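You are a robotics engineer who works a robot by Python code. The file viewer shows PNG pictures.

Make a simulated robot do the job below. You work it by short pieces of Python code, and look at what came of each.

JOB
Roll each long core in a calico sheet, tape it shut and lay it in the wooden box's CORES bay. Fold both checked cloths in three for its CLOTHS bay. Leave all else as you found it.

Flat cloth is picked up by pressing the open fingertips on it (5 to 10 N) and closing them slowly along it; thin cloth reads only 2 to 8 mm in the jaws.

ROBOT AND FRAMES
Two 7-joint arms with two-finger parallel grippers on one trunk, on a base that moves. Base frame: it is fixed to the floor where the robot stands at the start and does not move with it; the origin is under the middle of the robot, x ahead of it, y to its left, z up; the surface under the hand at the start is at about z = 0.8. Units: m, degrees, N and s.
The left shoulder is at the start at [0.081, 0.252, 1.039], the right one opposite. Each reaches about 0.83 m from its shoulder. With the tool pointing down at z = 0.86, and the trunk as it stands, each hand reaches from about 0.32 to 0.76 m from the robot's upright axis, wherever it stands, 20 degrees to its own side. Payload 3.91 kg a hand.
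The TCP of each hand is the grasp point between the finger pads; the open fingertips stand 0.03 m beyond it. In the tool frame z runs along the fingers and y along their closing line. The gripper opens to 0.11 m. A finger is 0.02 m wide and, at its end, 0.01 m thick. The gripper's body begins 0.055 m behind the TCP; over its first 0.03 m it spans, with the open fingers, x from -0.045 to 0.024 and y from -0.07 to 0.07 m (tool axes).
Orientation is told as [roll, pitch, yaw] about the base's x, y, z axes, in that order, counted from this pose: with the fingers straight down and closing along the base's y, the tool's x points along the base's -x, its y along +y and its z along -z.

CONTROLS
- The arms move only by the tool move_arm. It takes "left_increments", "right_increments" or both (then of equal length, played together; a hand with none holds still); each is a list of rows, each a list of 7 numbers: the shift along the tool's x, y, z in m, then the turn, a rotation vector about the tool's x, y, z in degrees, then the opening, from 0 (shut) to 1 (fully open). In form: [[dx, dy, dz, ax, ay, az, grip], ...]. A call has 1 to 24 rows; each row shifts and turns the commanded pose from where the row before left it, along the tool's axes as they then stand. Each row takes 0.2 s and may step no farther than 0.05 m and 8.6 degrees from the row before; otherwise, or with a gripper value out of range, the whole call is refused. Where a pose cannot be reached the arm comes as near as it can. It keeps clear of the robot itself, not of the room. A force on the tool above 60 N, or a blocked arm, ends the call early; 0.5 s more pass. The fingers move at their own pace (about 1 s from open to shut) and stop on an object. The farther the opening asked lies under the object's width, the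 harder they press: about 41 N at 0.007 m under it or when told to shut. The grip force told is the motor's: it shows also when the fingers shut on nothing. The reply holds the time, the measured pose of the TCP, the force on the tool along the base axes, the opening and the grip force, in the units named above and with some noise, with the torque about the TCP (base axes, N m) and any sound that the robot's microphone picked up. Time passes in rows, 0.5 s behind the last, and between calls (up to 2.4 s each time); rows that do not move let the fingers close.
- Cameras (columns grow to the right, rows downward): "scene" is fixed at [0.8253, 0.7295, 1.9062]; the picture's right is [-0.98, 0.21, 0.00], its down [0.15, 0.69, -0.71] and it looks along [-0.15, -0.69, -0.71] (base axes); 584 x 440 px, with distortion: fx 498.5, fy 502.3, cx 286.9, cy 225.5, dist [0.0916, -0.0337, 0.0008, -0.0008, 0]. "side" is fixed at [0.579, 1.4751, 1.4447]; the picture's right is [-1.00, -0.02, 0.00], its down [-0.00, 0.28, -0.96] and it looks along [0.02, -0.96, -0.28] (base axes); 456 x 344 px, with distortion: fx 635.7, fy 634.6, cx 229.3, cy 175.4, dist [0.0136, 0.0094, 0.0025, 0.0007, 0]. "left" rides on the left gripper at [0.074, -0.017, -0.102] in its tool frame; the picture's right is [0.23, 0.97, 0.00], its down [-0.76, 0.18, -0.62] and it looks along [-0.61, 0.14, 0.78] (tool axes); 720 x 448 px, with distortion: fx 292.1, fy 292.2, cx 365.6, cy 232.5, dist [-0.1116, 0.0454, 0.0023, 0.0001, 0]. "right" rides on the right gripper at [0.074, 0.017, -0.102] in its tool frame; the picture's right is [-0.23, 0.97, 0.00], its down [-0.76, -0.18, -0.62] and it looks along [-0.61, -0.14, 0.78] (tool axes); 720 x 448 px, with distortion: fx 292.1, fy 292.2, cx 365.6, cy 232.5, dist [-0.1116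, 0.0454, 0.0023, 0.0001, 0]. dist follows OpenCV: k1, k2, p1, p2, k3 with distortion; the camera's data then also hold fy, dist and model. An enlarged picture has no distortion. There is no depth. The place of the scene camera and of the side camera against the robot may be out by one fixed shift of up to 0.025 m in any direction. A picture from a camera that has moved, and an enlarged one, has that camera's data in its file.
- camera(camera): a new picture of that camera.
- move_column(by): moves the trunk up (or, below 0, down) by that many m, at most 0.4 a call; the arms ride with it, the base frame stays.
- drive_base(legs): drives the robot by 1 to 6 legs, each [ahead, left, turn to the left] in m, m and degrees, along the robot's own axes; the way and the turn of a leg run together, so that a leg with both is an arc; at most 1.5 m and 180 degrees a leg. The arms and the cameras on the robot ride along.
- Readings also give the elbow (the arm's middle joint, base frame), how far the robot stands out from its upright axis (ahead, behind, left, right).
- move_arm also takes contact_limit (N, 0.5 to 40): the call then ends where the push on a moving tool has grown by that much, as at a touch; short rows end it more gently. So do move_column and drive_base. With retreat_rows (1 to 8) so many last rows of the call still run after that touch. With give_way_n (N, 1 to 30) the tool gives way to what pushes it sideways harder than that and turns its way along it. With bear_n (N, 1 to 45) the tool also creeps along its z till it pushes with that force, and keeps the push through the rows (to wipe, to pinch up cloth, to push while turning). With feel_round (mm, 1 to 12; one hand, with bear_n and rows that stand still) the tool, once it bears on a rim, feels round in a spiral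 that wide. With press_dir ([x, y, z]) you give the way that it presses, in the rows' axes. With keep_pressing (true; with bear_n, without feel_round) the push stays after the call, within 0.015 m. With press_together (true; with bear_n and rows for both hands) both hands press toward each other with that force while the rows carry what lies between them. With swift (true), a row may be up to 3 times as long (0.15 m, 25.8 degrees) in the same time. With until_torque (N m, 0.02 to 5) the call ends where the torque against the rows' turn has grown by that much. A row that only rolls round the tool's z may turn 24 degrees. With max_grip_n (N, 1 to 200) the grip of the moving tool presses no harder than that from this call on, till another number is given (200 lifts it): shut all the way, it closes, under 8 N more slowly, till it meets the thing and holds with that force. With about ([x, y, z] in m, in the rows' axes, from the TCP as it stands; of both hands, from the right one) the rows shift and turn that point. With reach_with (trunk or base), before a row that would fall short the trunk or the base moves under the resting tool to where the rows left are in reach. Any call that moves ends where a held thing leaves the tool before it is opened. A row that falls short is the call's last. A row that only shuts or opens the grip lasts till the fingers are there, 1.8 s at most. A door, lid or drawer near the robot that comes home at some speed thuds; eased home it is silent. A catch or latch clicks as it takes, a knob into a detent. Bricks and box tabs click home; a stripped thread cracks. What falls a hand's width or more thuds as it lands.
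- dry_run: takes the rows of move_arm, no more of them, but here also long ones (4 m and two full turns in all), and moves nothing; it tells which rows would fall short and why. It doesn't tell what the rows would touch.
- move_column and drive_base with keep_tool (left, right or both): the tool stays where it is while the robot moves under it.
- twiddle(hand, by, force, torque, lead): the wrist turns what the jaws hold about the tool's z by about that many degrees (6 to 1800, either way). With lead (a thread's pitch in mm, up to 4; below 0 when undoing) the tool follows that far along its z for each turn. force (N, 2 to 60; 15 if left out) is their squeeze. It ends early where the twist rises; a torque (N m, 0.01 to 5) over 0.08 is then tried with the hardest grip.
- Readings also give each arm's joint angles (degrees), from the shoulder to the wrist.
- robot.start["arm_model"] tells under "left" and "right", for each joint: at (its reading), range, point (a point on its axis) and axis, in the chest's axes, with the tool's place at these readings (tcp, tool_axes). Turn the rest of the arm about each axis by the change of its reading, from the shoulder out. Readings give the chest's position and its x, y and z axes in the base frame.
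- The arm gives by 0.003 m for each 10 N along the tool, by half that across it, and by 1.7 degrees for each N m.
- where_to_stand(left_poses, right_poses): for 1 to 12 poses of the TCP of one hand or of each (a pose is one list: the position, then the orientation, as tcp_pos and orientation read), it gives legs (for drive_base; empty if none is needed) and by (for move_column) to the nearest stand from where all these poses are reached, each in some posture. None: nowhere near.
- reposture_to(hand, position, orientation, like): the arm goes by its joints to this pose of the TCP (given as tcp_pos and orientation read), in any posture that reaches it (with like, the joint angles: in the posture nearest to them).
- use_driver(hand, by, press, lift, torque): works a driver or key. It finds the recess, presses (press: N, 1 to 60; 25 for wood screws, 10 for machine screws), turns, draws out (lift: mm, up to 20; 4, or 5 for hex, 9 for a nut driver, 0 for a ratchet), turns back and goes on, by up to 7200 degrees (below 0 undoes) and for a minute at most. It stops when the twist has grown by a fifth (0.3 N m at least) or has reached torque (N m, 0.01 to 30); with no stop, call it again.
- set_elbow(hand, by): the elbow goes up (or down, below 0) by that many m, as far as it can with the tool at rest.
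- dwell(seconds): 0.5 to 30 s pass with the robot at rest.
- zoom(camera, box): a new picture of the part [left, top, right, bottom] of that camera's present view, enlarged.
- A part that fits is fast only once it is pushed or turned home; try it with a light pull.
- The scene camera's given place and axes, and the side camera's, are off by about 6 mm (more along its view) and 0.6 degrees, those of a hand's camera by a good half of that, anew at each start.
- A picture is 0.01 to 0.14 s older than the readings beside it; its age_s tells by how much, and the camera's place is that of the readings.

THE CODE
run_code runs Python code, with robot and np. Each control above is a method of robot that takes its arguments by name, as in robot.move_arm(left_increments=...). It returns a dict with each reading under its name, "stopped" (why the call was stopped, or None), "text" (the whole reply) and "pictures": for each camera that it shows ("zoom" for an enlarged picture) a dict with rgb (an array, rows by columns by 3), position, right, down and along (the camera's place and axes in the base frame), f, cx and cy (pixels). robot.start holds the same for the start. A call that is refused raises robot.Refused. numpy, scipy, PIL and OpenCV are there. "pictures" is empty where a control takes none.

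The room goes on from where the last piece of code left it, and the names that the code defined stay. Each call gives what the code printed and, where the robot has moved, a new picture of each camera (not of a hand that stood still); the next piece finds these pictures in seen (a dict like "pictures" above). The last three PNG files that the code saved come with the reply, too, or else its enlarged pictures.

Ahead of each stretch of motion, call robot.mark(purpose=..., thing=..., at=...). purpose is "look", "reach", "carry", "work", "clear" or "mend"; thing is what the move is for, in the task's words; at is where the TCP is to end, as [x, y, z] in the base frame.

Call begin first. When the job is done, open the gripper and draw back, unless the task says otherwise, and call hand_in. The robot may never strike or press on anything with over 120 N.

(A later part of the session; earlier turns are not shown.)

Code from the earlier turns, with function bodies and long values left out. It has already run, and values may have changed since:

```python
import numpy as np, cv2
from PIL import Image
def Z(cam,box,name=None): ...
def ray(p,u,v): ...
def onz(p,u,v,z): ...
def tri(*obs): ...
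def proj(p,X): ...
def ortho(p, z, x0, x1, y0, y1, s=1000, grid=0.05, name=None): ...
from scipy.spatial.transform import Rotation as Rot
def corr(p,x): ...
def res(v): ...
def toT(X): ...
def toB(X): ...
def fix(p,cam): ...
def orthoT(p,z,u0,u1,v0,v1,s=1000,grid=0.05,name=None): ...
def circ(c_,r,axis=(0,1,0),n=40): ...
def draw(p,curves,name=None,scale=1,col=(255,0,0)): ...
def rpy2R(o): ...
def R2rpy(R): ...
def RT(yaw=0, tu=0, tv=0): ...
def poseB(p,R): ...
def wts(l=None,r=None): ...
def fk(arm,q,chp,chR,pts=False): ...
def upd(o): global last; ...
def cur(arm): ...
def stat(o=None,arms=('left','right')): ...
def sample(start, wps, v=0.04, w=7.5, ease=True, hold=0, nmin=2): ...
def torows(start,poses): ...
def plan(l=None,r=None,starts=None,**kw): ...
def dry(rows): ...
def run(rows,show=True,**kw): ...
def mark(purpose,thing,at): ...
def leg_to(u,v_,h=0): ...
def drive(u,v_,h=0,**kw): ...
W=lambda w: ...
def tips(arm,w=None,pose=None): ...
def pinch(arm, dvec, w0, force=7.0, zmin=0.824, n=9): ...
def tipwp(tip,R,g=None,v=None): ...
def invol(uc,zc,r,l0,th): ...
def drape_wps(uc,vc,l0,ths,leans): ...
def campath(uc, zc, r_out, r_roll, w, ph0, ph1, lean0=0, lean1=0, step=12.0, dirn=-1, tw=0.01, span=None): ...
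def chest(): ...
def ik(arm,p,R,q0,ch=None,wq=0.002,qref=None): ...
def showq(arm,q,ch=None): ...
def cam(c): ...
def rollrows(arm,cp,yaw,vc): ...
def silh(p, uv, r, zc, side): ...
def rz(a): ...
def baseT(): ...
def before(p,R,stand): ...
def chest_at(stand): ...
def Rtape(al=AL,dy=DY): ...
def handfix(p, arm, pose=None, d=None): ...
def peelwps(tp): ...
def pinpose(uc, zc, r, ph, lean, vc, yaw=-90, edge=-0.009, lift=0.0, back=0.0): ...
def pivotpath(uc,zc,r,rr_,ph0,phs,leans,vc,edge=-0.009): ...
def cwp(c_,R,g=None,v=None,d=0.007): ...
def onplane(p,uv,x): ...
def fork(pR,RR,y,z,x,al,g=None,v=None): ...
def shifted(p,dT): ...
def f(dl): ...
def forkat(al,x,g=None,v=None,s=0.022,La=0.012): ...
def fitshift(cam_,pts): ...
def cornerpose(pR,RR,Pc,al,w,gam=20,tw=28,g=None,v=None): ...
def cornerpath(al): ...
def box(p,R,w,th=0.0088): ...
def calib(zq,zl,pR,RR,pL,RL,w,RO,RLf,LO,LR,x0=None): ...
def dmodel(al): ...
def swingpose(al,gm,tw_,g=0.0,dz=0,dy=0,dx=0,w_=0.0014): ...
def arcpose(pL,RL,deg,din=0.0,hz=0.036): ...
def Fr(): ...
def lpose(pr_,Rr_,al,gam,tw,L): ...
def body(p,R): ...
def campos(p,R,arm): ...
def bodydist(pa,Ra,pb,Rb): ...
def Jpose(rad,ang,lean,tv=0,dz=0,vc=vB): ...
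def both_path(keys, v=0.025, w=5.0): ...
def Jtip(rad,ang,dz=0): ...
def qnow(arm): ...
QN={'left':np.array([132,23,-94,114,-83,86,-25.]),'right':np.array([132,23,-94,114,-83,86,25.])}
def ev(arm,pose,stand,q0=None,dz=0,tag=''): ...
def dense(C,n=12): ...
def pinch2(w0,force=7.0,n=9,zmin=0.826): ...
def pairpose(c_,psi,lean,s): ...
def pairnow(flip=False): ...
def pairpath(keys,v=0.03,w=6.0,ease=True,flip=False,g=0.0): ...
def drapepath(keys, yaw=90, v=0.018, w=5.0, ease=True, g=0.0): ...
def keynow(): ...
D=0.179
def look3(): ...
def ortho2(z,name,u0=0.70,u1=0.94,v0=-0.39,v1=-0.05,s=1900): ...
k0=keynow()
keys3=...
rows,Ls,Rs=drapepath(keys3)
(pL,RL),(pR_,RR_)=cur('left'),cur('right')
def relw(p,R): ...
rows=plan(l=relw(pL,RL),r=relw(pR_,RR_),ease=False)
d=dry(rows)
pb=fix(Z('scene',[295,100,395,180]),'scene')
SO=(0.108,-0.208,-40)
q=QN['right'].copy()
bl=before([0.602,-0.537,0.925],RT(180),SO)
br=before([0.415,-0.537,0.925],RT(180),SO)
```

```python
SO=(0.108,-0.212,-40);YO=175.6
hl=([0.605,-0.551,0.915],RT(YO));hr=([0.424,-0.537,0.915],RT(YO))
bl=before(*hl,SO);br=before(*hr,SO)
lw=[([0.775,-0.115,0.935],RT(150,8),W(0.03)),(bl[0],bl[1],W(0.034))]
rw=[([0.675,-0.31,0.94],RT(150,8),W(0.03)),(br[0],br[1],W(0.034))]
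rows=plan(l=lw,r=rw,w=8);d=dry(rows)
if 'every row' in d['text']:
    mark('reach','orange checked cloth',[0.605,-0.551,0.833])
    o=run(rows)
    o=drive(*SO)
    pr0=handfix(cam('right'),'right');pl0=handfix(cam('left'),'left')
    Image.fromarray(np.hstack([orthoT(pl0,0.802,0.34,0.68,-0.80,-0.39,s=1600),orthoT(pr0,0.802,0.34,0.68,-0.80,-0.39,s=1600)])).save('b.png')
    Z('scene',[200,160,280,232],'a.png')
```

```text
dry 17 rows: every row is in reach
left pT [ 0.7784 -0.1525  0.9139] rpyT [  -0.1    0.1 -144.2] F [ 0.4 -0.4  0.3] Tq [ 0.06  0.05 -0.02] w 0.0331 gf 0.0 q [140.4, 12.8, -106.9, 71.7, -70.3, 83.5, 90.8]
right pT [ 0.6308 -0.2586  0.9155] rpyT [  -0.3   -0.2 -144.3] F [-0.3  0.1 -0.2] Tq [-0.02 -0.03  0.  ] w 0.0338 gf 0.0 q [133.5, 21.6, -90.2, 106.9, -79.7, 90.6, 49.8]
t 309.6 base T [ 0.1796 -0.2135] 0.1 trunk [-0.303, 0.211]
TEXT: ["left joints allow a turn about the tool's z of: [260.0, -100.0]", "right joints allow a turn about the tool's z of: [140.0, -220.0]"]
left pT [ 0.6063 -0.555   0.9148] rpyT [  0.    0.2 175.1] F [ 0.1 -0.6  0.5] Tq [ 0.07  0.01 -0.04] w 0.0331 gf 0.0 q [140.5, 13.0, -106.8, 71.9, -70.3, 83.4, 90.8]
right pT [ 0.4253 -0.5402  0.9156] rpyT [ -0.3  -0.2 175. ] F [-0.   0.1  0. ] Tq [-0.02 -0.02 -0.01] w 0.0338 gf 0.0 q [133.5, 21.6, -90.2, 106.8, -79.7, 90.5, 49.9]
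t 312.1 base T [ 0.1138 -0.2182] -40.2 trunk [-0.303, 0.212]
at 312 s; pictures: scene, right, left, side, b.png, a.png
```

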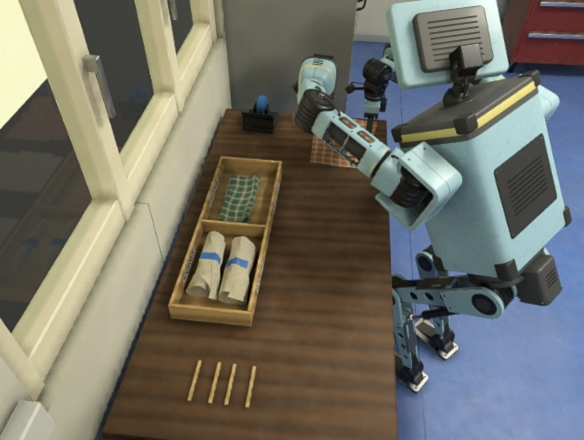

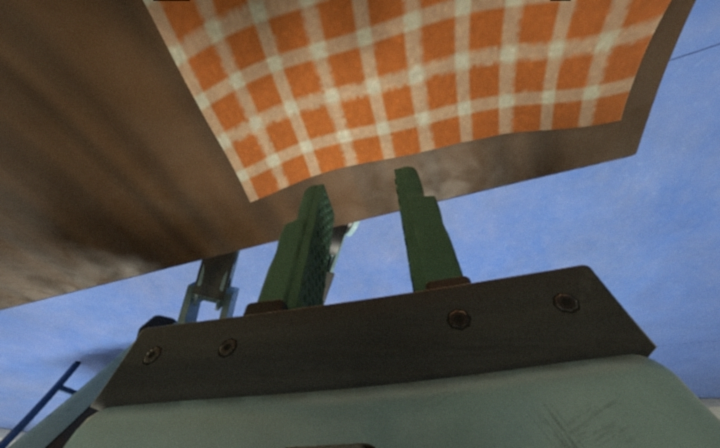

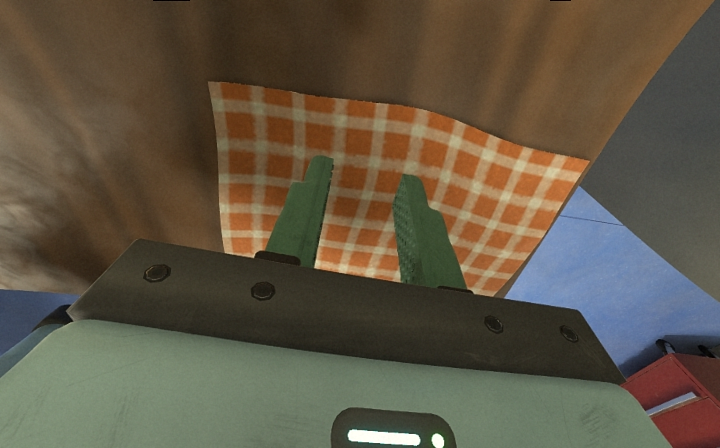

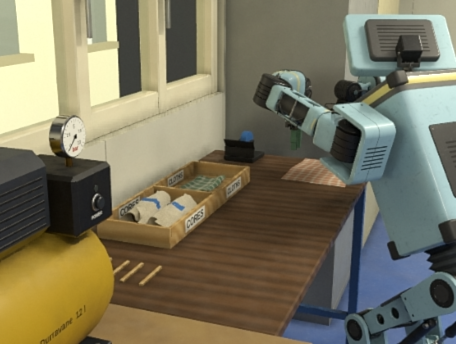

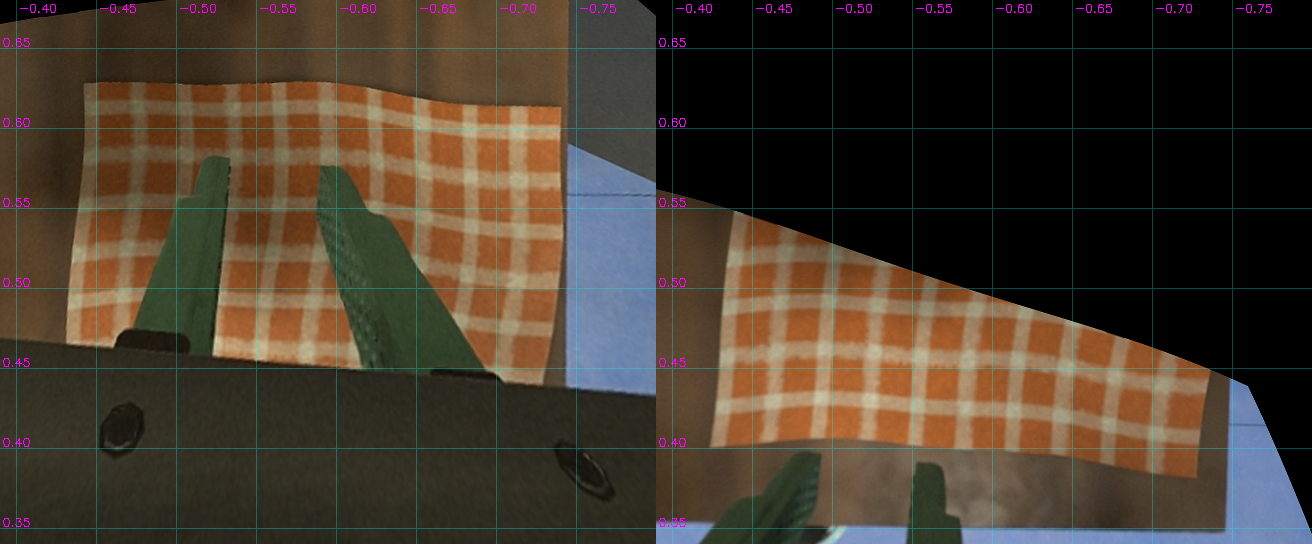

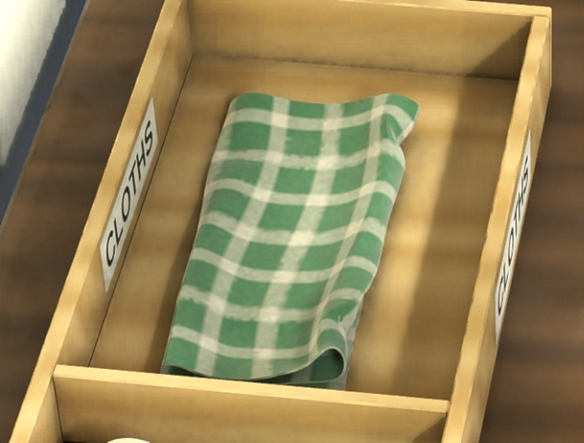

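```python
YO=175.1
rows=plan(l=[([0.608,-0.543,0.843],RT(YO),W(0.034))],r=[([0.423,-0.527,0.843],RT(YO),W(0.034))],v=0.018)
o=run(rows,show=False)
mark('work','orange checked cloth',[0.608,-0.543,0.833])
o=pinch2(0.034)
pr0=handfix(cam('right'),'right');pl0=handfix(cam('left'),'left')
Image.fromarray(np.hstack([orthoT(pl0,0.802,0.34,0.68,-0.80,-0.39,s=1600),orthoT(pr0,0.802,0.34,0.68,-0.80,-0.39,s=1600)])).save('b.png')
```

```text
STOPPED: stopped in row 6 (right hand): the force on the tool changed by as much as was asked; the commanded pose now lies on the row's line, as far along as the tool got
left pT [ 0.6077 -0.5429  0.8328] rpyT [ -0.1   0.2 175.1] F [ 0.2 -0.5  1.3] Tq [ 0.03  0.   -0.02] w 0.0333 gf 0.0 q [133.9, 15.0, -110.1, 76.3, -75.9, 75.9, 93.3]
right pT [ 0.4232 -0.5267  0.8334] rpyT [ -0.2  -0.2 175. ] F [0.  0.  1.2] Tq [-0.05 -0.02  0.  ] w 0.0338 gf 0.4 q [125.9, 20.2, -95.7, 108.9, -89.1, 84.6, 53.2]
t 315.4 base T [ 0.1137 -0.2181] -40.3 trunk [-0.303, 0.212]
TEXT: ["left joints allow a turn about the tool's z of: [260.0, -80.0]", "right joints allow a turn about the tool's z of: [120.0, -220.0]", "stopped in row 6 (right hand): the force on the tool changed by as much as was asked; the commanded pose now lies on the row's line, as far along as the tool got"]
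left pT [ 0.6074 -0.5433  0.8323] rpyT [  0.3   0.1 175.1] F [-2.   0.5  8.7] Tq [ 0.08  0.02 -0.03] w 0.0023 gf 21.3 q [133.7, 15.1, -109.9, 76.3, -76.1, 75.7, 93.3]
right pT [ 0.4234 -0.5263  0.8334] rpyT [  0.2   0.5 175. ] F [ 2.4 -0.3  5.3] Tq [-0.02 -0.06  0.  ] w 0.0062 gf 25.7 q [125.8, 20.2, -95.7, 109.3, -90.0, 84.5, 53.7]
t 323.5 base T [ 0.1137 -0.2181] -40.3 trunk [-0.303, 0.212]
TEXT: ["left joints allow a turn about the tool's z of: [260.0, -80.0]", "right joints allow a turn about the tool's z of: [120.0, -220.0]"]
at 324 s; pictures: scene, right, left, side, b.png
```

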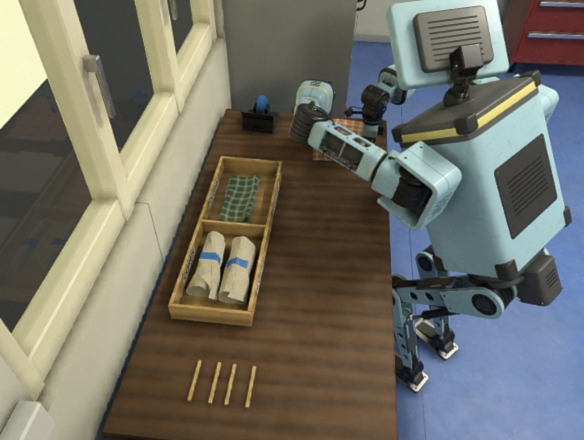

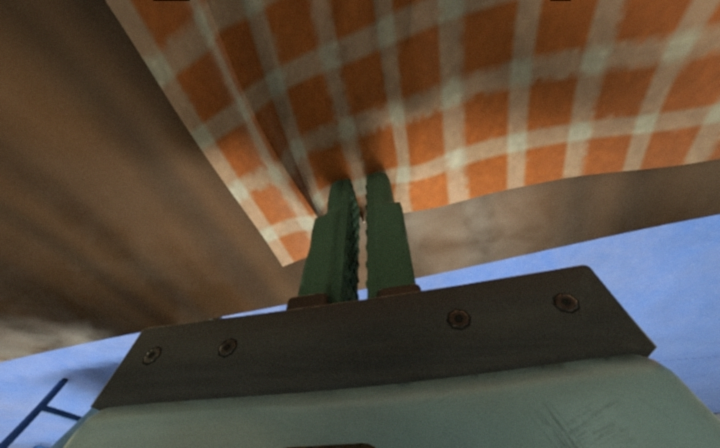

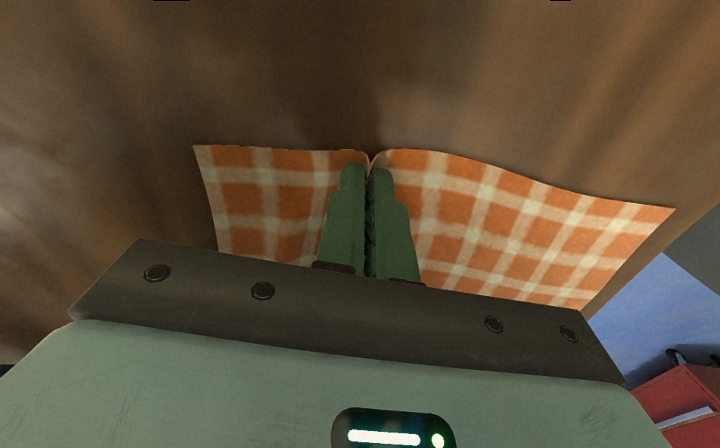

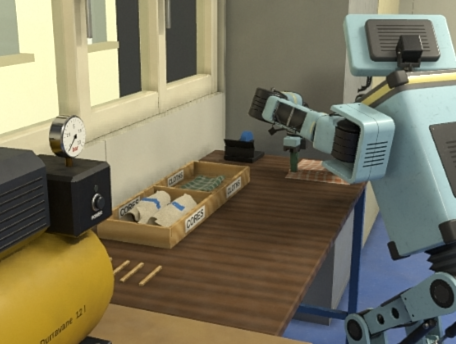

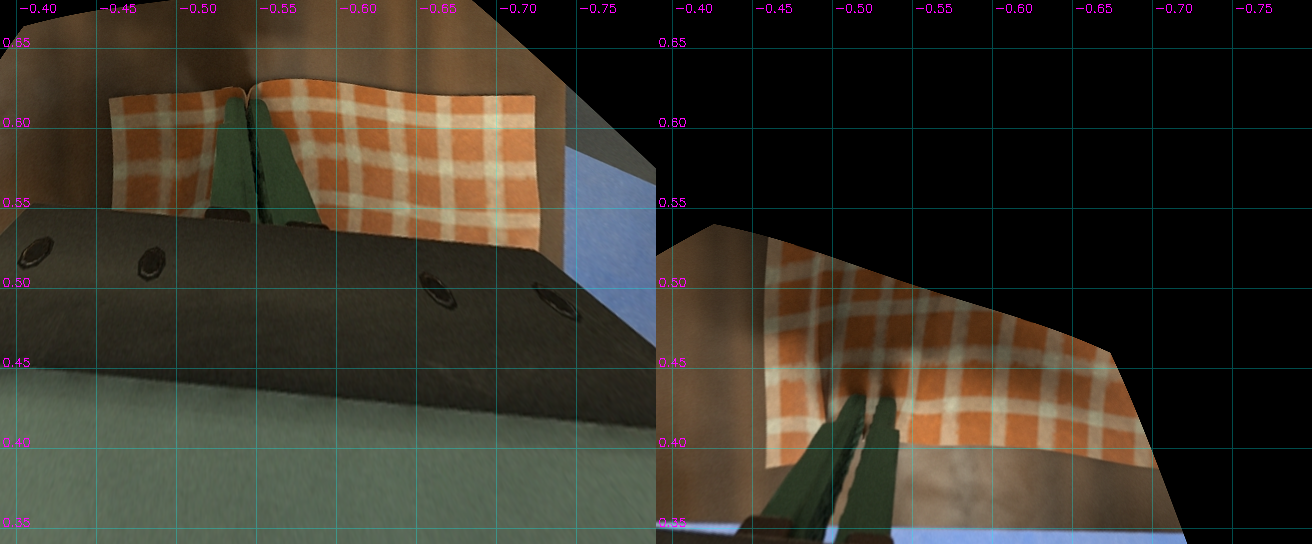

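```python
Z('right',[280,120,440,250],'a.png');Z('left',[290,110,450,230],'b.png');Z('side',[275,140,355,200],'c.png')
print(o['text'])
```

```text
t: 323.5
left_tcp_pos: [0.3987, -0.7108, 0.8323]
left_orientation: [0.3, 0.1, 156.2]
left_ft_force: [-1.7, 1.1, 8.7]
left_mean force: [-1.19, 0.33, 6.8]
left_torque: [0.08, -0.01, -0.03]
left_gripper_width: 0.0023
left_grasp_force: 21.3
left_joint angles: [133.7, 15.1, -109.9, 76.3, -76.1, 75.7, 93.3]
left_elbow: [0.5089, -0.4301, 1.089]
right_tcp_pos: [0.2301, -0.6351, 0.8334]
right_orientation: [0.2, 0.5, 156.1]
right_ft_force: [2.2, -1.1, 5.3]
right_mean force: [1.28, -0.64, 6.8]
right_torque: [-0.04, -0.05, 0.0]
right_gripper_width: 0.0062
right_grasp_force: 25.7
right_joint angles: [125.8, 20.2, -95.7, 109.3, -90.0, 84.5, 53.7]
right_elbow: [-0.0511, -0.76, 1.0509]
left joints allow a turn about the tool's z of: [260.0, -80.0]
right joints allow a turn about the tool's z of: [120.0, -220.0]
trunk travel left (down, up): [-0.303, 0.212]
robot x, y, heading: [0.0369, -0.2432, -59.2]
stands out: [0.66, 0.32, 0.38, 0.4]
chest position: [0.0664, -0.2947, 1.0521]
chest axes: [[0.4265, -0.7174, -0.5509], [0.8595, 0.5111, 0.0], [0.2816, -0.4735, 0.8346]]
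at 324 s; pictures: a.png, b.png, c.png
```

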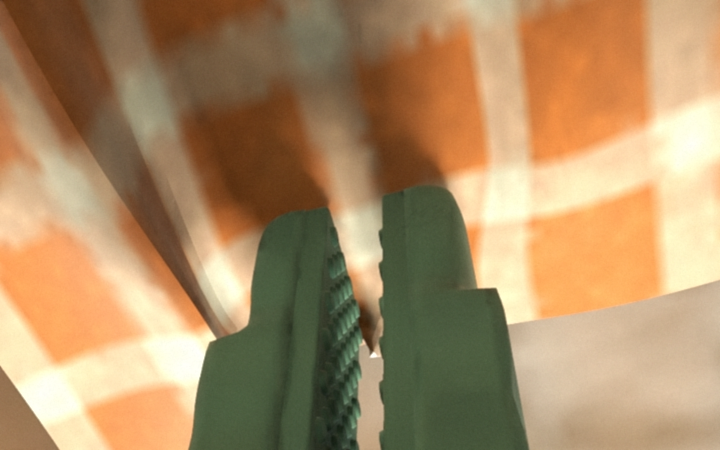

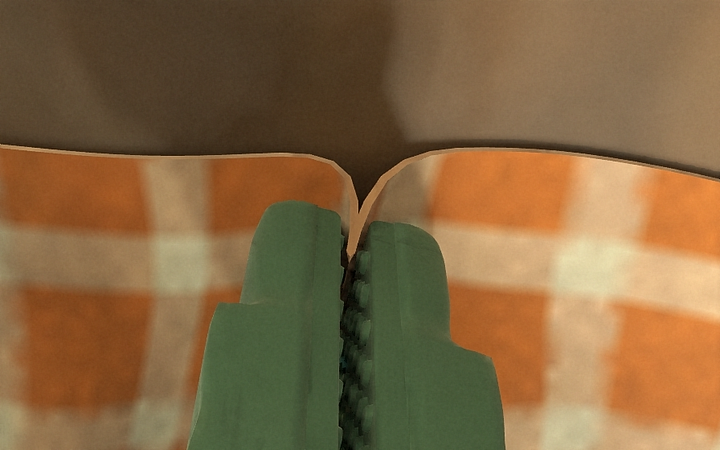

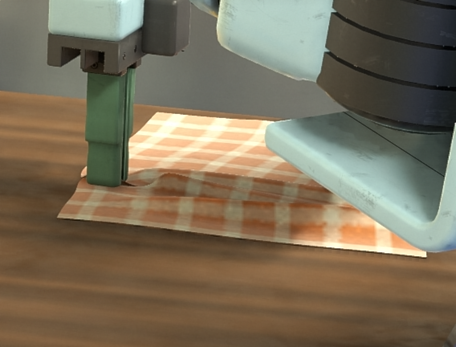

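```python
rr=[[0,0,0,0,0,0,0.0]]*3
o=run({'left':rr,'right':rr},bear_n=7)
Z('right',[280,120,440,250],'a.png')
```

```text
left pT [ 0.6074 -0.5433  0.8323] rpyT [  0.3   0.1 175.1] F [-2.   0.5  8.5] Tq [ 0.08  0.02 -0.03] w 0.0023 gf 21.3 q [133.7, 15.1, -109.8, 76.3, -76.1, 75.8, 93.3]
right pT [ 0.4234 -0.5263  0.8334] rpyT [  0.2   0.5 175. ] F [ 2.  -0.3  5.8] Tq [-0.01 -0.07 -0.01] w 0.0062 gf 25.2 q [125.8, 20.2, -95.7, 109.3, -90.0, 84.5, 53.7]
t 324.4 base T [ 0.1137 -0.2181] -40.3 trunk [-0.303, 0.212]
TEXT: ["left joints allow a turn about the tool's z of: [260.0, -80.0]", "right joints allow a turn about the tool's z of: [120.0, -220.0]"]
at 324 s; pictures: scene, side, a.png
```

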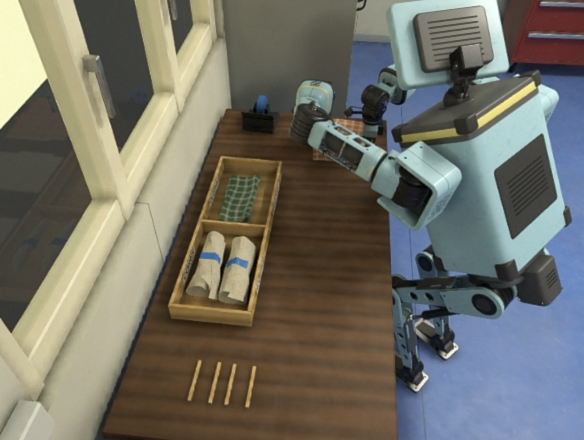

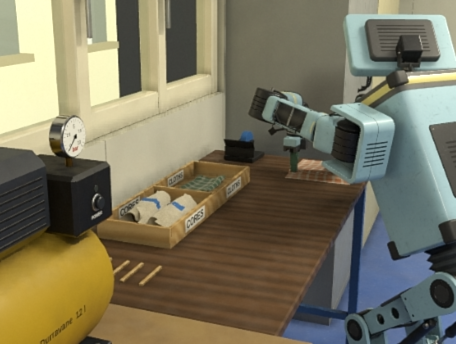

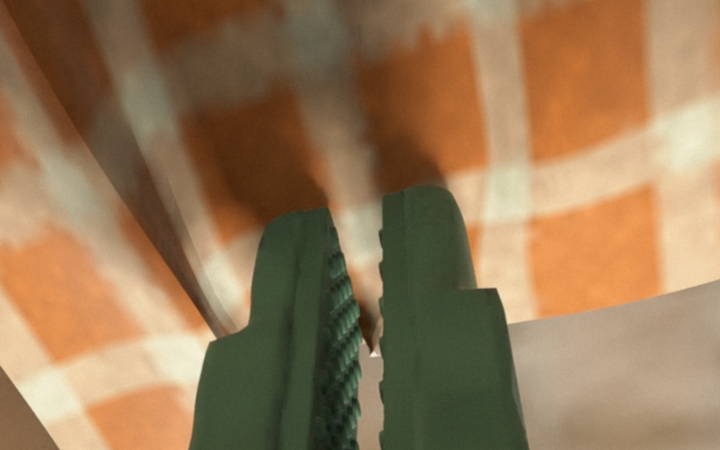

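```python
(pL,RL),(pR_,RR_)=cur('left'),cur('right')
rows=plan(l=[(pL+[-0.0005,-0.001,0.004],RL,0.0,0.002),(pL+[-0.001,-0.004,0.022],RL,0.0,0.007)],r=[(pR_+[0.0005,-0.001,0.004],RR_,0.0,0.002),(pR_+[0.001,-0.004,0.022],RR_,0.0,0.007)],ease=False)
o=run(rows)
Z('right',[260,100,460,260],'a.png');Z('left',[270,90,470,240],'b.png');Z('side',[275,140,355,200],'c.png')
```

```text
left pT [ 0.6066 -0.5474  0.8507] rpyT [  0.2   0.  175.1] F [-1.  -0.2  0.4] Tq [ 0.02  0.05 -0.06] w 0.0023 gf 21.4 q [135.0, 14.6, -108.8, 75.5, -75.0, 77.7, 92.9]
right pT [ 0.425  -0.5304  0.8522] rpyT [  0.1   0.3 175. ] F [ 0.9  0.1 -0.1] Tq [-0.04 -0.06  0.  ] w 0.0023 gf 8.9 q [127.3, 20.7, -94.0, 108.9, -87.8, 86.2, 52.7]
t 325.8 base T [ 0.1137 -0.2181] -40.3 trunk [-0.303, 0.212]
TEXT: ["left joints allow a turn about the tool's z of: [260.0, -80.0]", "right joints allow a turn about the tool's z of: [120.0, -220.0]"]
at 326 s; pictures: scene, right, left, side, a.png, b.png, c.png
```

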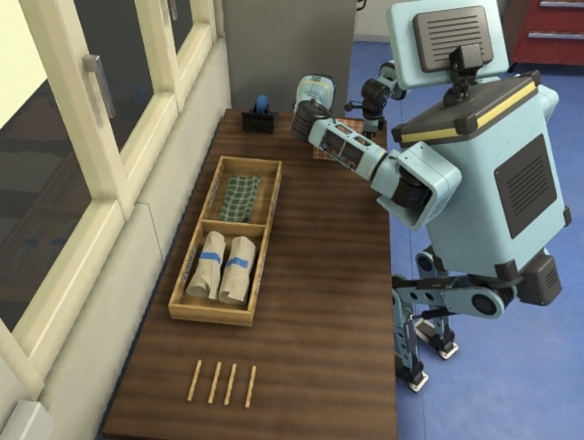

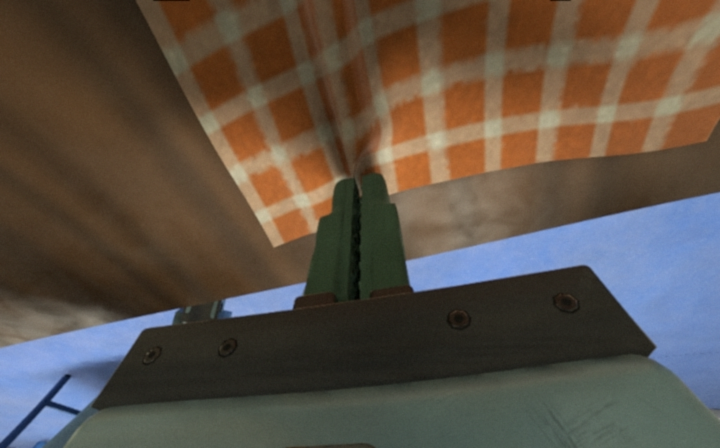

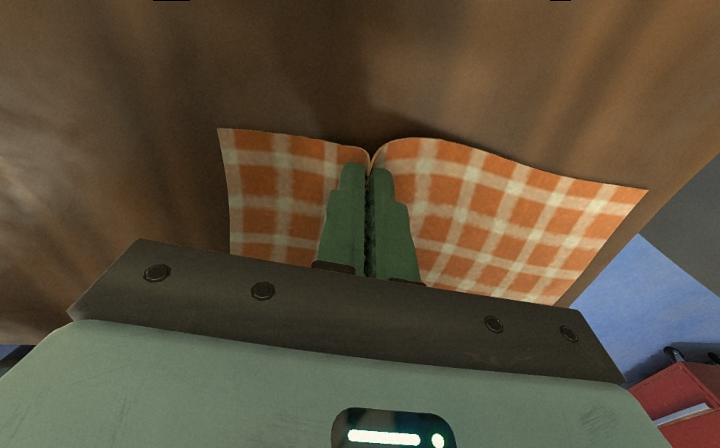

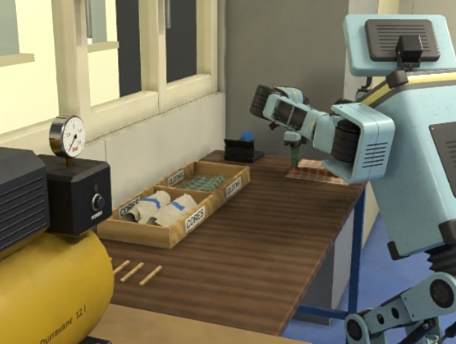

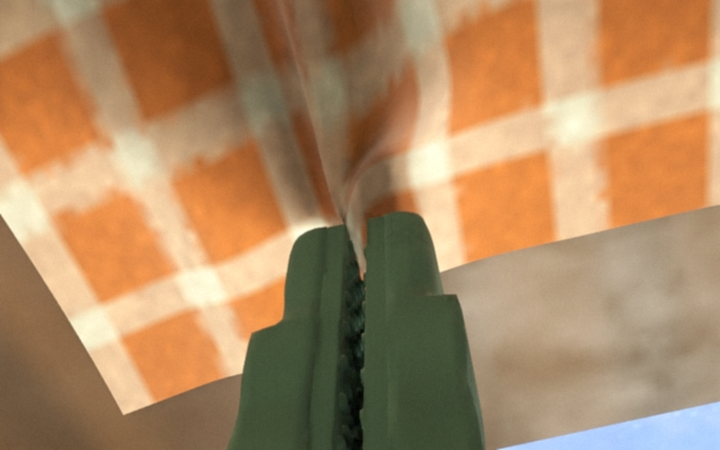

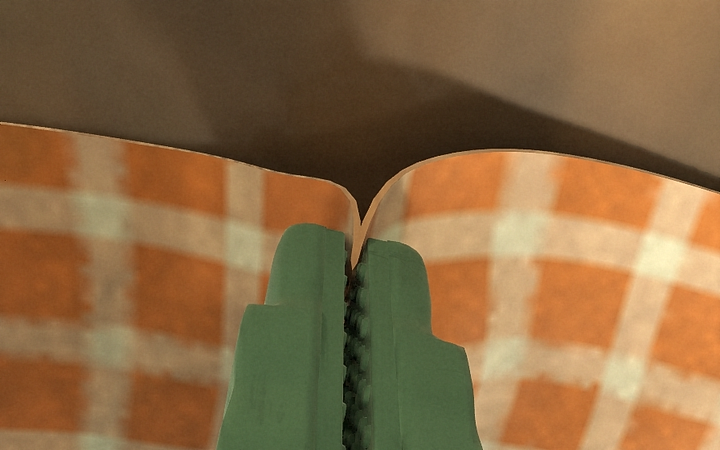

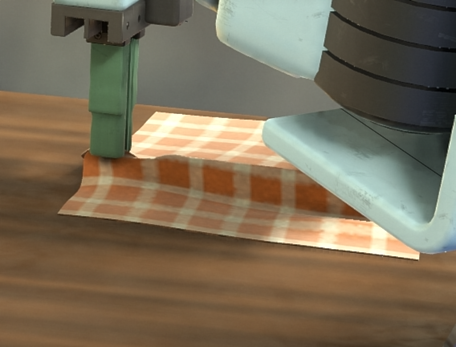

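```python
k0=pairnow();print(k0);s0=k0[3]
k0=(k0[0],-4.95,0.0,s0)
keys=[k0,([0.515,-0.548,0.87],-4.95,0,s0-0.001,0.018),([0.513,-0.565,0.97],-4.95,3,s0-0.0015),([0.507,-0.563,1.05],8,9,s0-0.002),([0.500,-0.546,1.088],49.7,16,s0-0.002)]
rows,Ls,Rs=pairpath(keys,v=0.028,w=5.5,flip=True)
print(np.degrees(Rot.from_matrix(Ls[0][1].T@cur('left')[1]).magnitude()),Ls[0][0]-cur('left')[0])
d=dry(rows)
if 'every row' in d['text']:
    mark('carry','orange checked cloth',[0.79,-0.128,1.10])
    o=run(rows);print(pairnow())
    Z('left',[240,50,500,250],'a.png');Z('right',[240,50,500,250],'b.png');Z('scene',[280,60,420,190],'c.png')
```

```text
(array([ 0.5159, -0.539 ,  0.8215]), np.float64(-5.363126282627377), np.float64(0.19999346647286534), np.float64(0.09111923857345136))
0.20615527512417037 [0.0001 0.0005 0.0008]
dry 18 rows: every row is in reach
left pT [ 0.5515 -0.4737  1.116 ] rpyT [  15.9    0.3 -130.4] F [ 0.4 -0.6  0.1] Tq [ 0.06  0.08 -0.06] w 0.0023 gf 21.3 q [162.6, 24.8, -95.6, 94.3, -68.8, 93.0, 158.8]
right pT [ 0.4354 -0.6089  1.1179] rpyT [  15.9    0.1 -130.5] F [ 0.1 -0.1 -0.2] Tq [ 0.03 -0.03  0.  ] w 0.002 gf 8.3 q [149.7, 24.1, -78.0, 94.2, -79.1, 105.2, -17.3]
t 329.9 base T [ 0.1137 -0.2181] -40.3 trunk [-0.303, 0.212]
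TEXT: ["left joints allow a turn about the tool's z of: [330.0, -10.0]", "right joints allow a turn about the tool's z of: [190.0, -150.0]"]
(array([ 0.4998, -0.5466,  1.0881]), np.float64(49.35105624310984), np.float64(15.898858792282416), np.float64(0.08915109715014585))
at 330 s; pictures: scene, right, left, side, a.png, b.png, c.png
```

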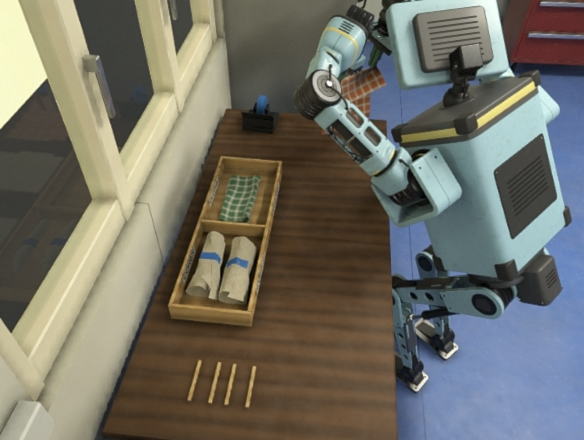

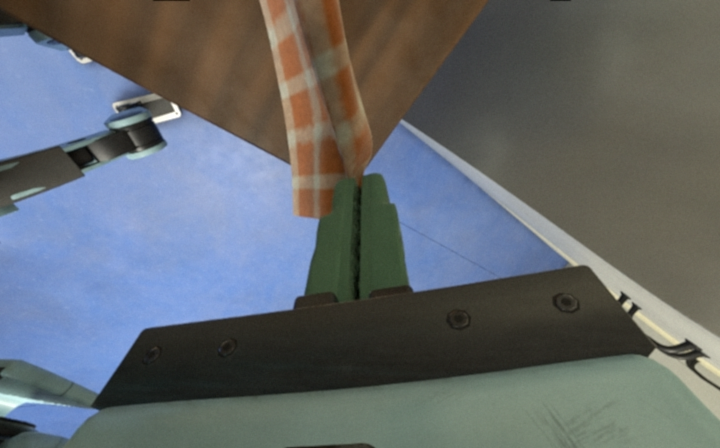

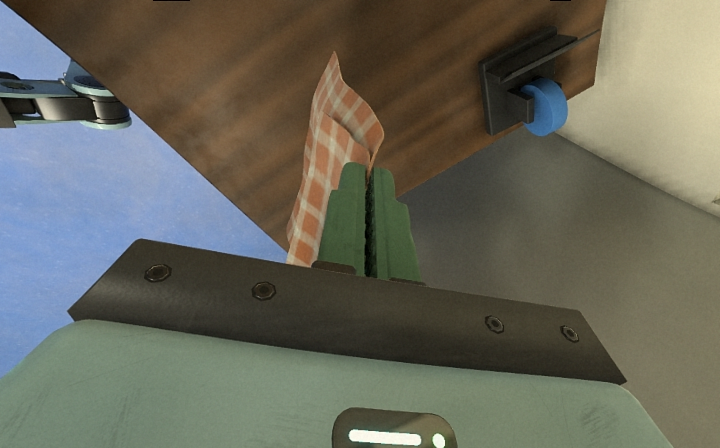

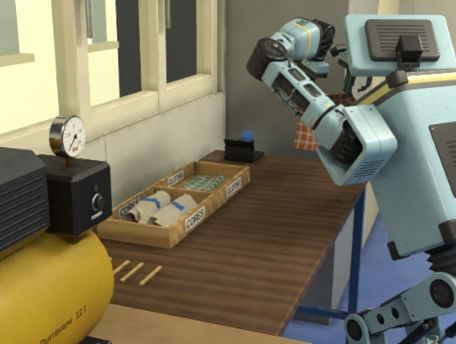

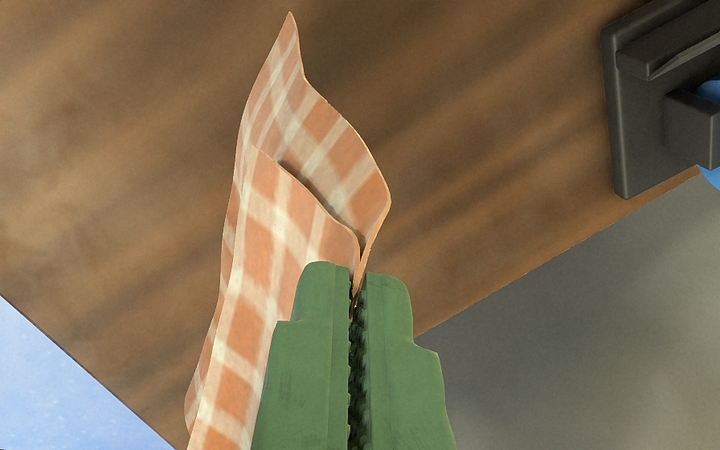

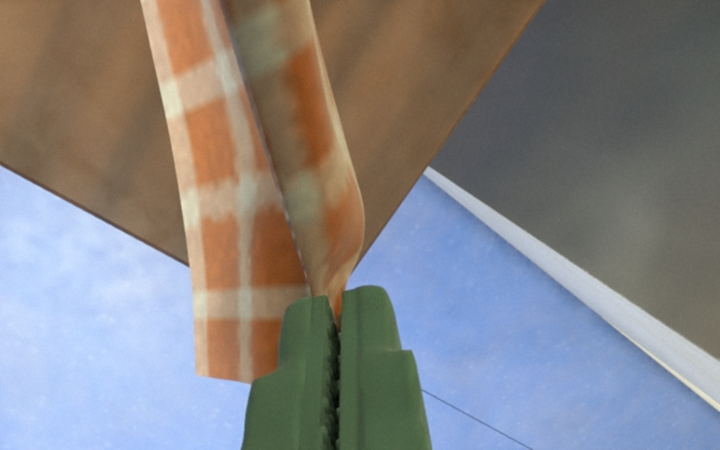

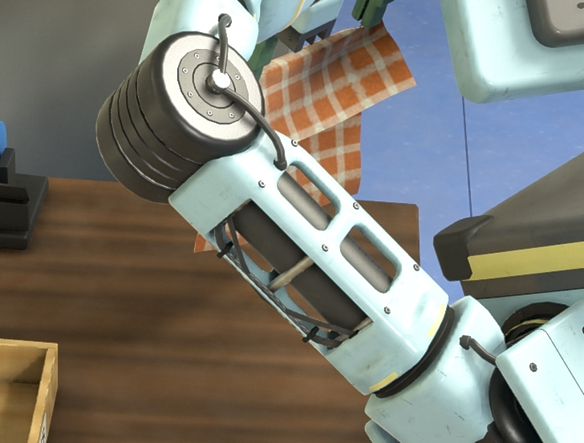

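```python
o=drive(0.178,-0.213,0)
print(pairnow())
pa=fix(Z('side',[190,95,290,190],'a.png'),'side');pb=fix(Z('scene',[235,115,335,215],'b.png'),'scene');pc=handfix(Z('left',[240,30,500,250],'c.png'),'left')
```

```text
left pT [ 0.6775 -0.1182  1.1159] rpyT [ 16.2   0.  -89.3] F [ 0.1 -0.3  0.4] Tq [-0.02  0.03 -0.07] w 0.0023 gf 21.6 q [162.6, 25.1, -95.6, 94.6, -69.0, 92.7, 159.3]
right pT [ 0.6775 -0.2964  1.1181] rpyT [ 15.9   0.  -89.4] F [ 0.   0.2 -0.2] Tq [ 0.03 -0.01 -0.01] w 0.002 gf 7.2 q [149.7, 24.0, -78.0, 94.1, -79.1, 105.2, -17.7]
t 332.9 base T [ 0.1759 -0.2125] 0.4 trunk [-0.302, 0.212]
(array([ 0.6858, -0.2072,  1.0882]), np.float64(89.95903142589975), np.float64(16.1987163750327), np.float64(0.08911465379220003))
at 333 s; pictures: scene, right, left, side, a.png, b.png, c.png
```

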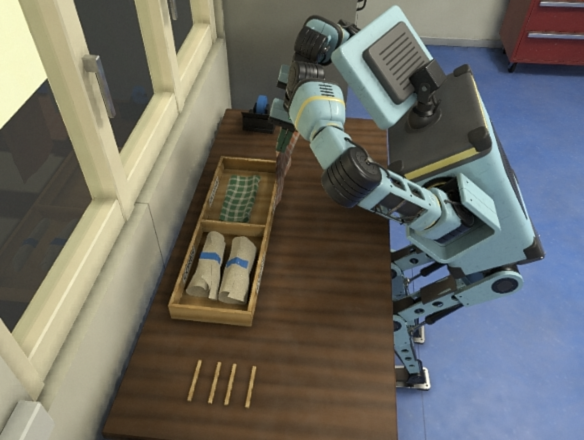

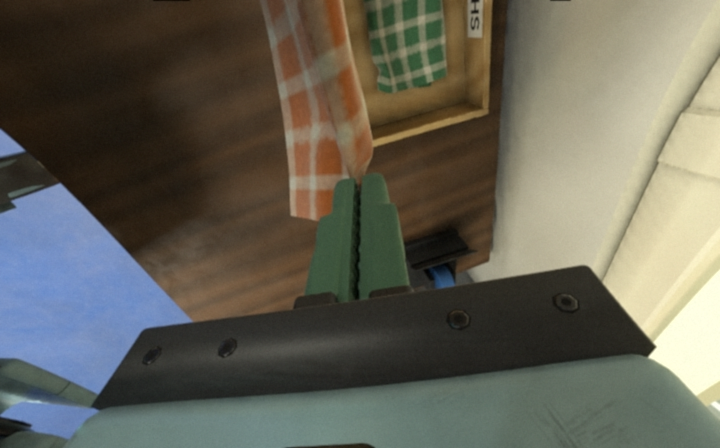

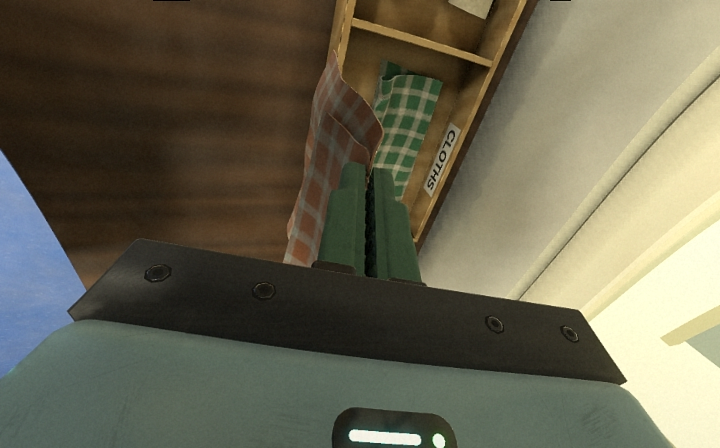

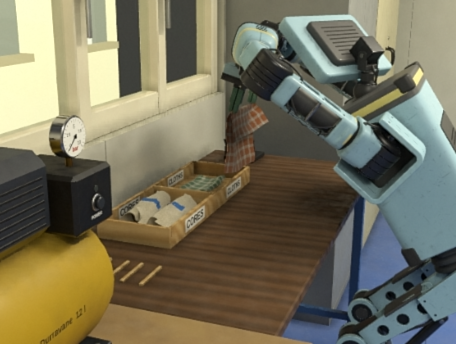

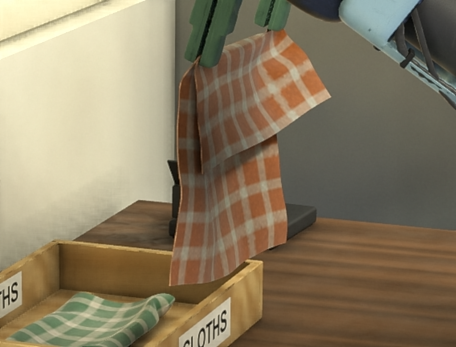

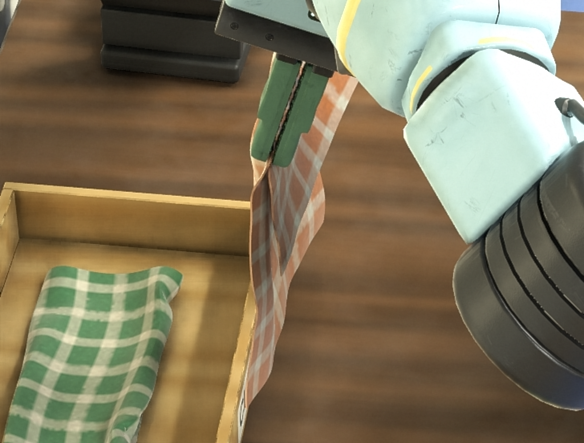

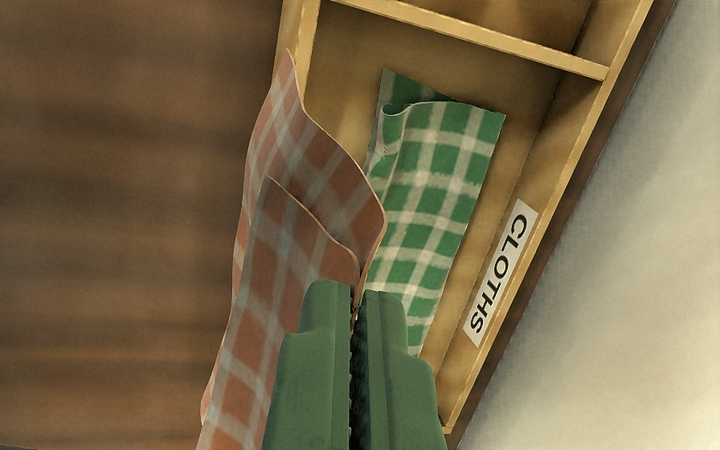

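```python
c0,psi0,ln0,s_=pairnow();pr0=handfix(cam('right'),'right')
for nm,obs in(('C left',((pa,169,286),(pc,289,48))),('A left',((pa,203,173),(pc,268,176))),('A right',((pa,331,96),(pr0,291,214))),('C right',((pa,287,241),(pb,324,222),(pc,203,423))),('ridge left',((pa,193,65),(pb,268,163)))):
    x,e=tri(*obs);print(nm,toT(x).round(3),'rel',(toT(x)-c0).round(3),e)
pg=fix(Z('scene',[205,165,275,229]),'scene');orthoT(pg,0.82,0.70,0.94,-0.39,-0.05,s=2400,name='a.png')
```

```text
C left [ 0.697 -0.08   0.911] rel [ 0.012  0.128 -0.177] [0.001, 0.001]
A left [ 0.679 -0.11   0.998] rel [-0.007  0.097 -0.09 ] [0.0004, 0.0004]
A right [ 0.638 -0.331  1.022] rel [-0.048 -0.124 -0.066] [0.0015, 0.0015]
C right [ 0.677 -0.326  0.885] rel [-0.008 -0.119 -0.203] [0.0026, 0.0042, 0.0045]
ridge left [ 0.69  -0.119  1.084] rel [ 0.005  0.088 -0.004] [0.0017, 0.0017]
at 334 s; pictures: a.png
```

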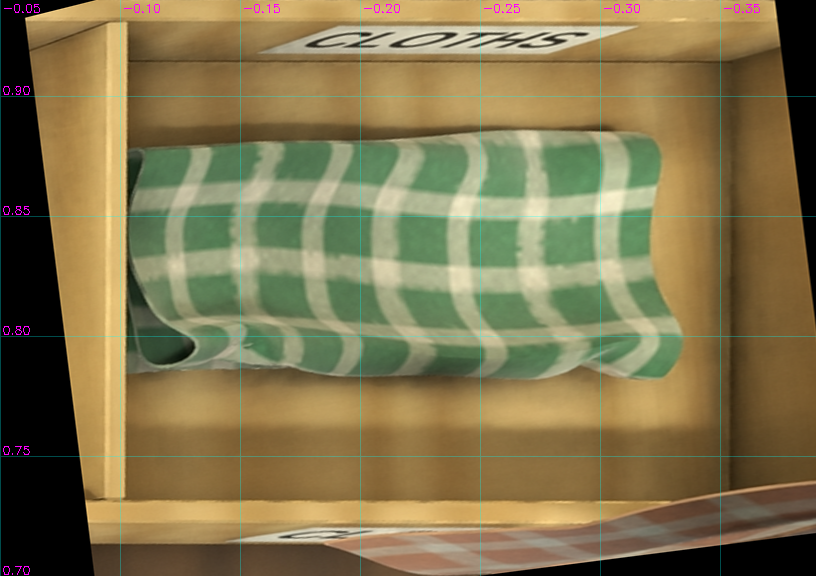

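```python
k0=keynow();print(np.round(k0,4));vc=-0.212;D=0.1785
keys=[k0,(0.752,1.080,vc,-0.005,-0.008,14,D,0.025),(0.780,1.040,vc,-0.010,-0.014,12,D,0.02),(0.792,1.024,vc,-0.010,-0.014,12,D,0.009),(0.816,1.005,vc,-0.008,-0.014,13,D,0.012),(0.856,0.968,vc,-0.004,-0.013,20,D,0.014),(0.897,0.922,vc,-0.003,-0.009,34,D,0.014)]
rest=[(0.890,0.901,vc,-0.002,-0.002,36,D),(0.84,0.864,vc,0.003,0,33,D),(0.787,0.842,vc,0.006,0,28,D)]
rowsAll,_,_=drapepath(keys+rest,yaw=-90);d=dry(rowsAll)
rows,Ls,Rs=drapepath(keys,yaw=-90)
print(np.degrees(Rot.from_matrix(Ls[0][1].T@cur('left')[1]).magnitude()))
def look3():
    Z('side',[150,120,270,215],'a.png');Z('scene',[195,140,305,240],'b.png');Z('left',[180,20,520,280],'c.png')
if 'every row' in d['text']:
    mark('work','orange checked cloth',Rs[-1][0])
    o=run(rows);print(np.round(keynow(),4));look3()
```

```text
[ 0.6858  1.0892 -0.2072  0.0001 -0.0022 16.049   0.1782]
dry 28 rows: every row is in reach
0.7160982680292254
left pT [ 0.8769 -0.1211  0.9379] rpyT [ 34.2   0.  -89.4] F [ 0.5 -0.   0.7] Tq [ 0.02  0.13 -0.06] w 0.0023 gf 21.2 q [142.0, 16.0, -110.4, 75.2, -99.7, 62.9, 154.5]
right pT [ 0.8801 -0.2984  0.9462] rpyT [ 33.9   0.  -89.4] F [ 0.1 -0.5  0.1] Tq [ 0.05 -0.    0.  ] w 0.002 gf 6.8 q [131.4, 18.6, -91.3, 74.6, -111.7, 74.5, -31.0]
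t 338.3 base T [ 0.176  -0.2124] 0.4 trunk [-0.302, 0.212]
TEXT: ["left joints allow a turn about the tool's z of: [320.0, -20.0]", "right joints allow a turn about the tool's z of: [230.0, -140.0]"]
[ 0.8968  0.9213 -0.2096 -0.0031 -0.0082 34.0485  0.1775]
at 338 s; pictures: scene, right, left, side, a.png, b.png, c.png
```

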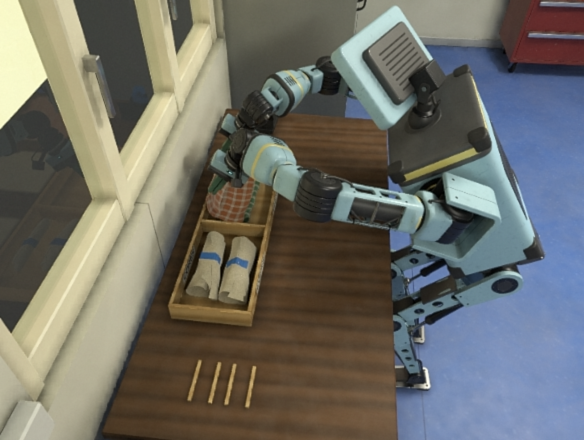

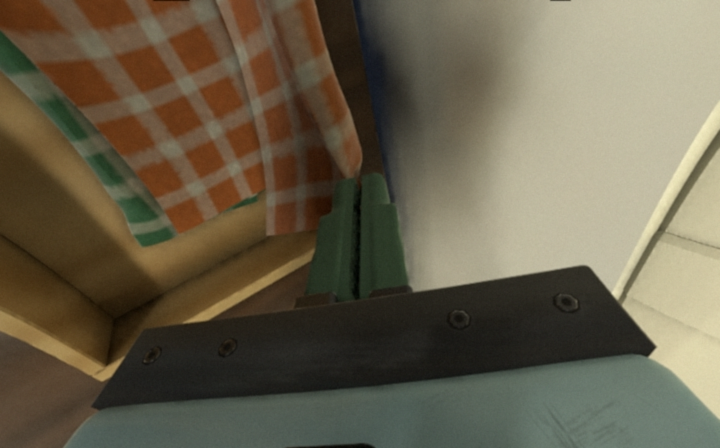

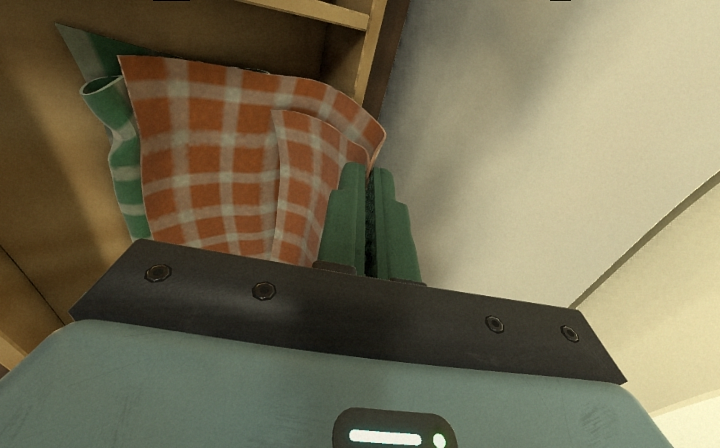

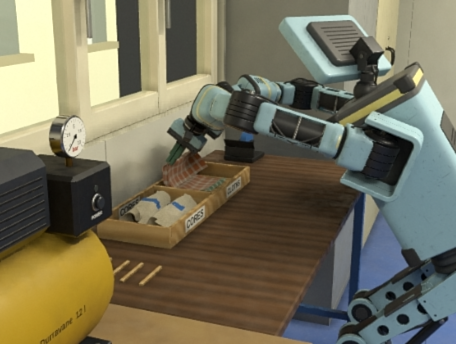

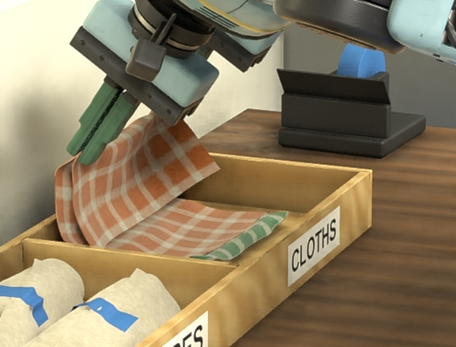

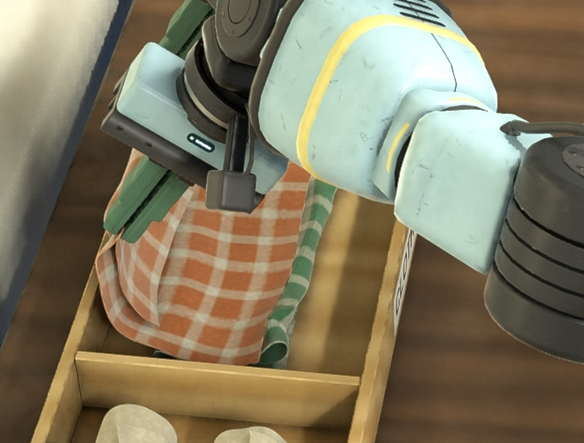

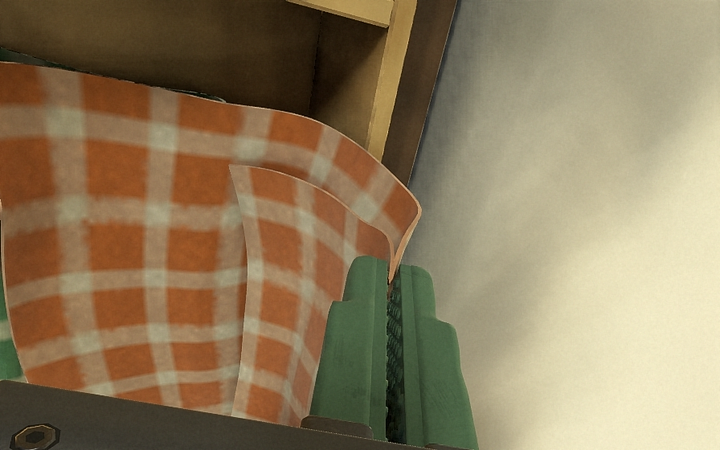

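```python
pa=fix(Z('side',[150,120,270,215]),'side');pb=fix(Z('scene',[195,140,305,240]),'scene');pc=handfix(Z('left',[180,20,520,280]),'left');pl0=handfix(cam('left'),'left');pr0=handfix(cam('right'),'right')
for nm,obs in(('A left',((pb,159,325),(pc,230,165))),('A right',((pa,220,168),(pr0,267,236))),('C left',((pb,256,362),(pl0,118,55))),('C right',((pa,268,212),(pr0,178,236)))):
    x,e=tri(*obs);print(nm,toT(x).round(3),e)
ortho2(0.83,'a.png')
Z('scene',[203,185,263,230],'b.png');Z('side',[158,150,218,195],'c.png')
```

```text
A left [ 0.87  -0.106  0.848] [0.0018, 0.0018]
A right [ 0.848 -0.335  0.849] [0.0012, 0.0012]
C left [ 0.801 -0.086  0.841] [0.0004, 0.0004]
C right [ 0.793 -0.317  0.818] [0.0012, 0.0012]
at 338 s; pictures: a.png, b.png, c.png
```

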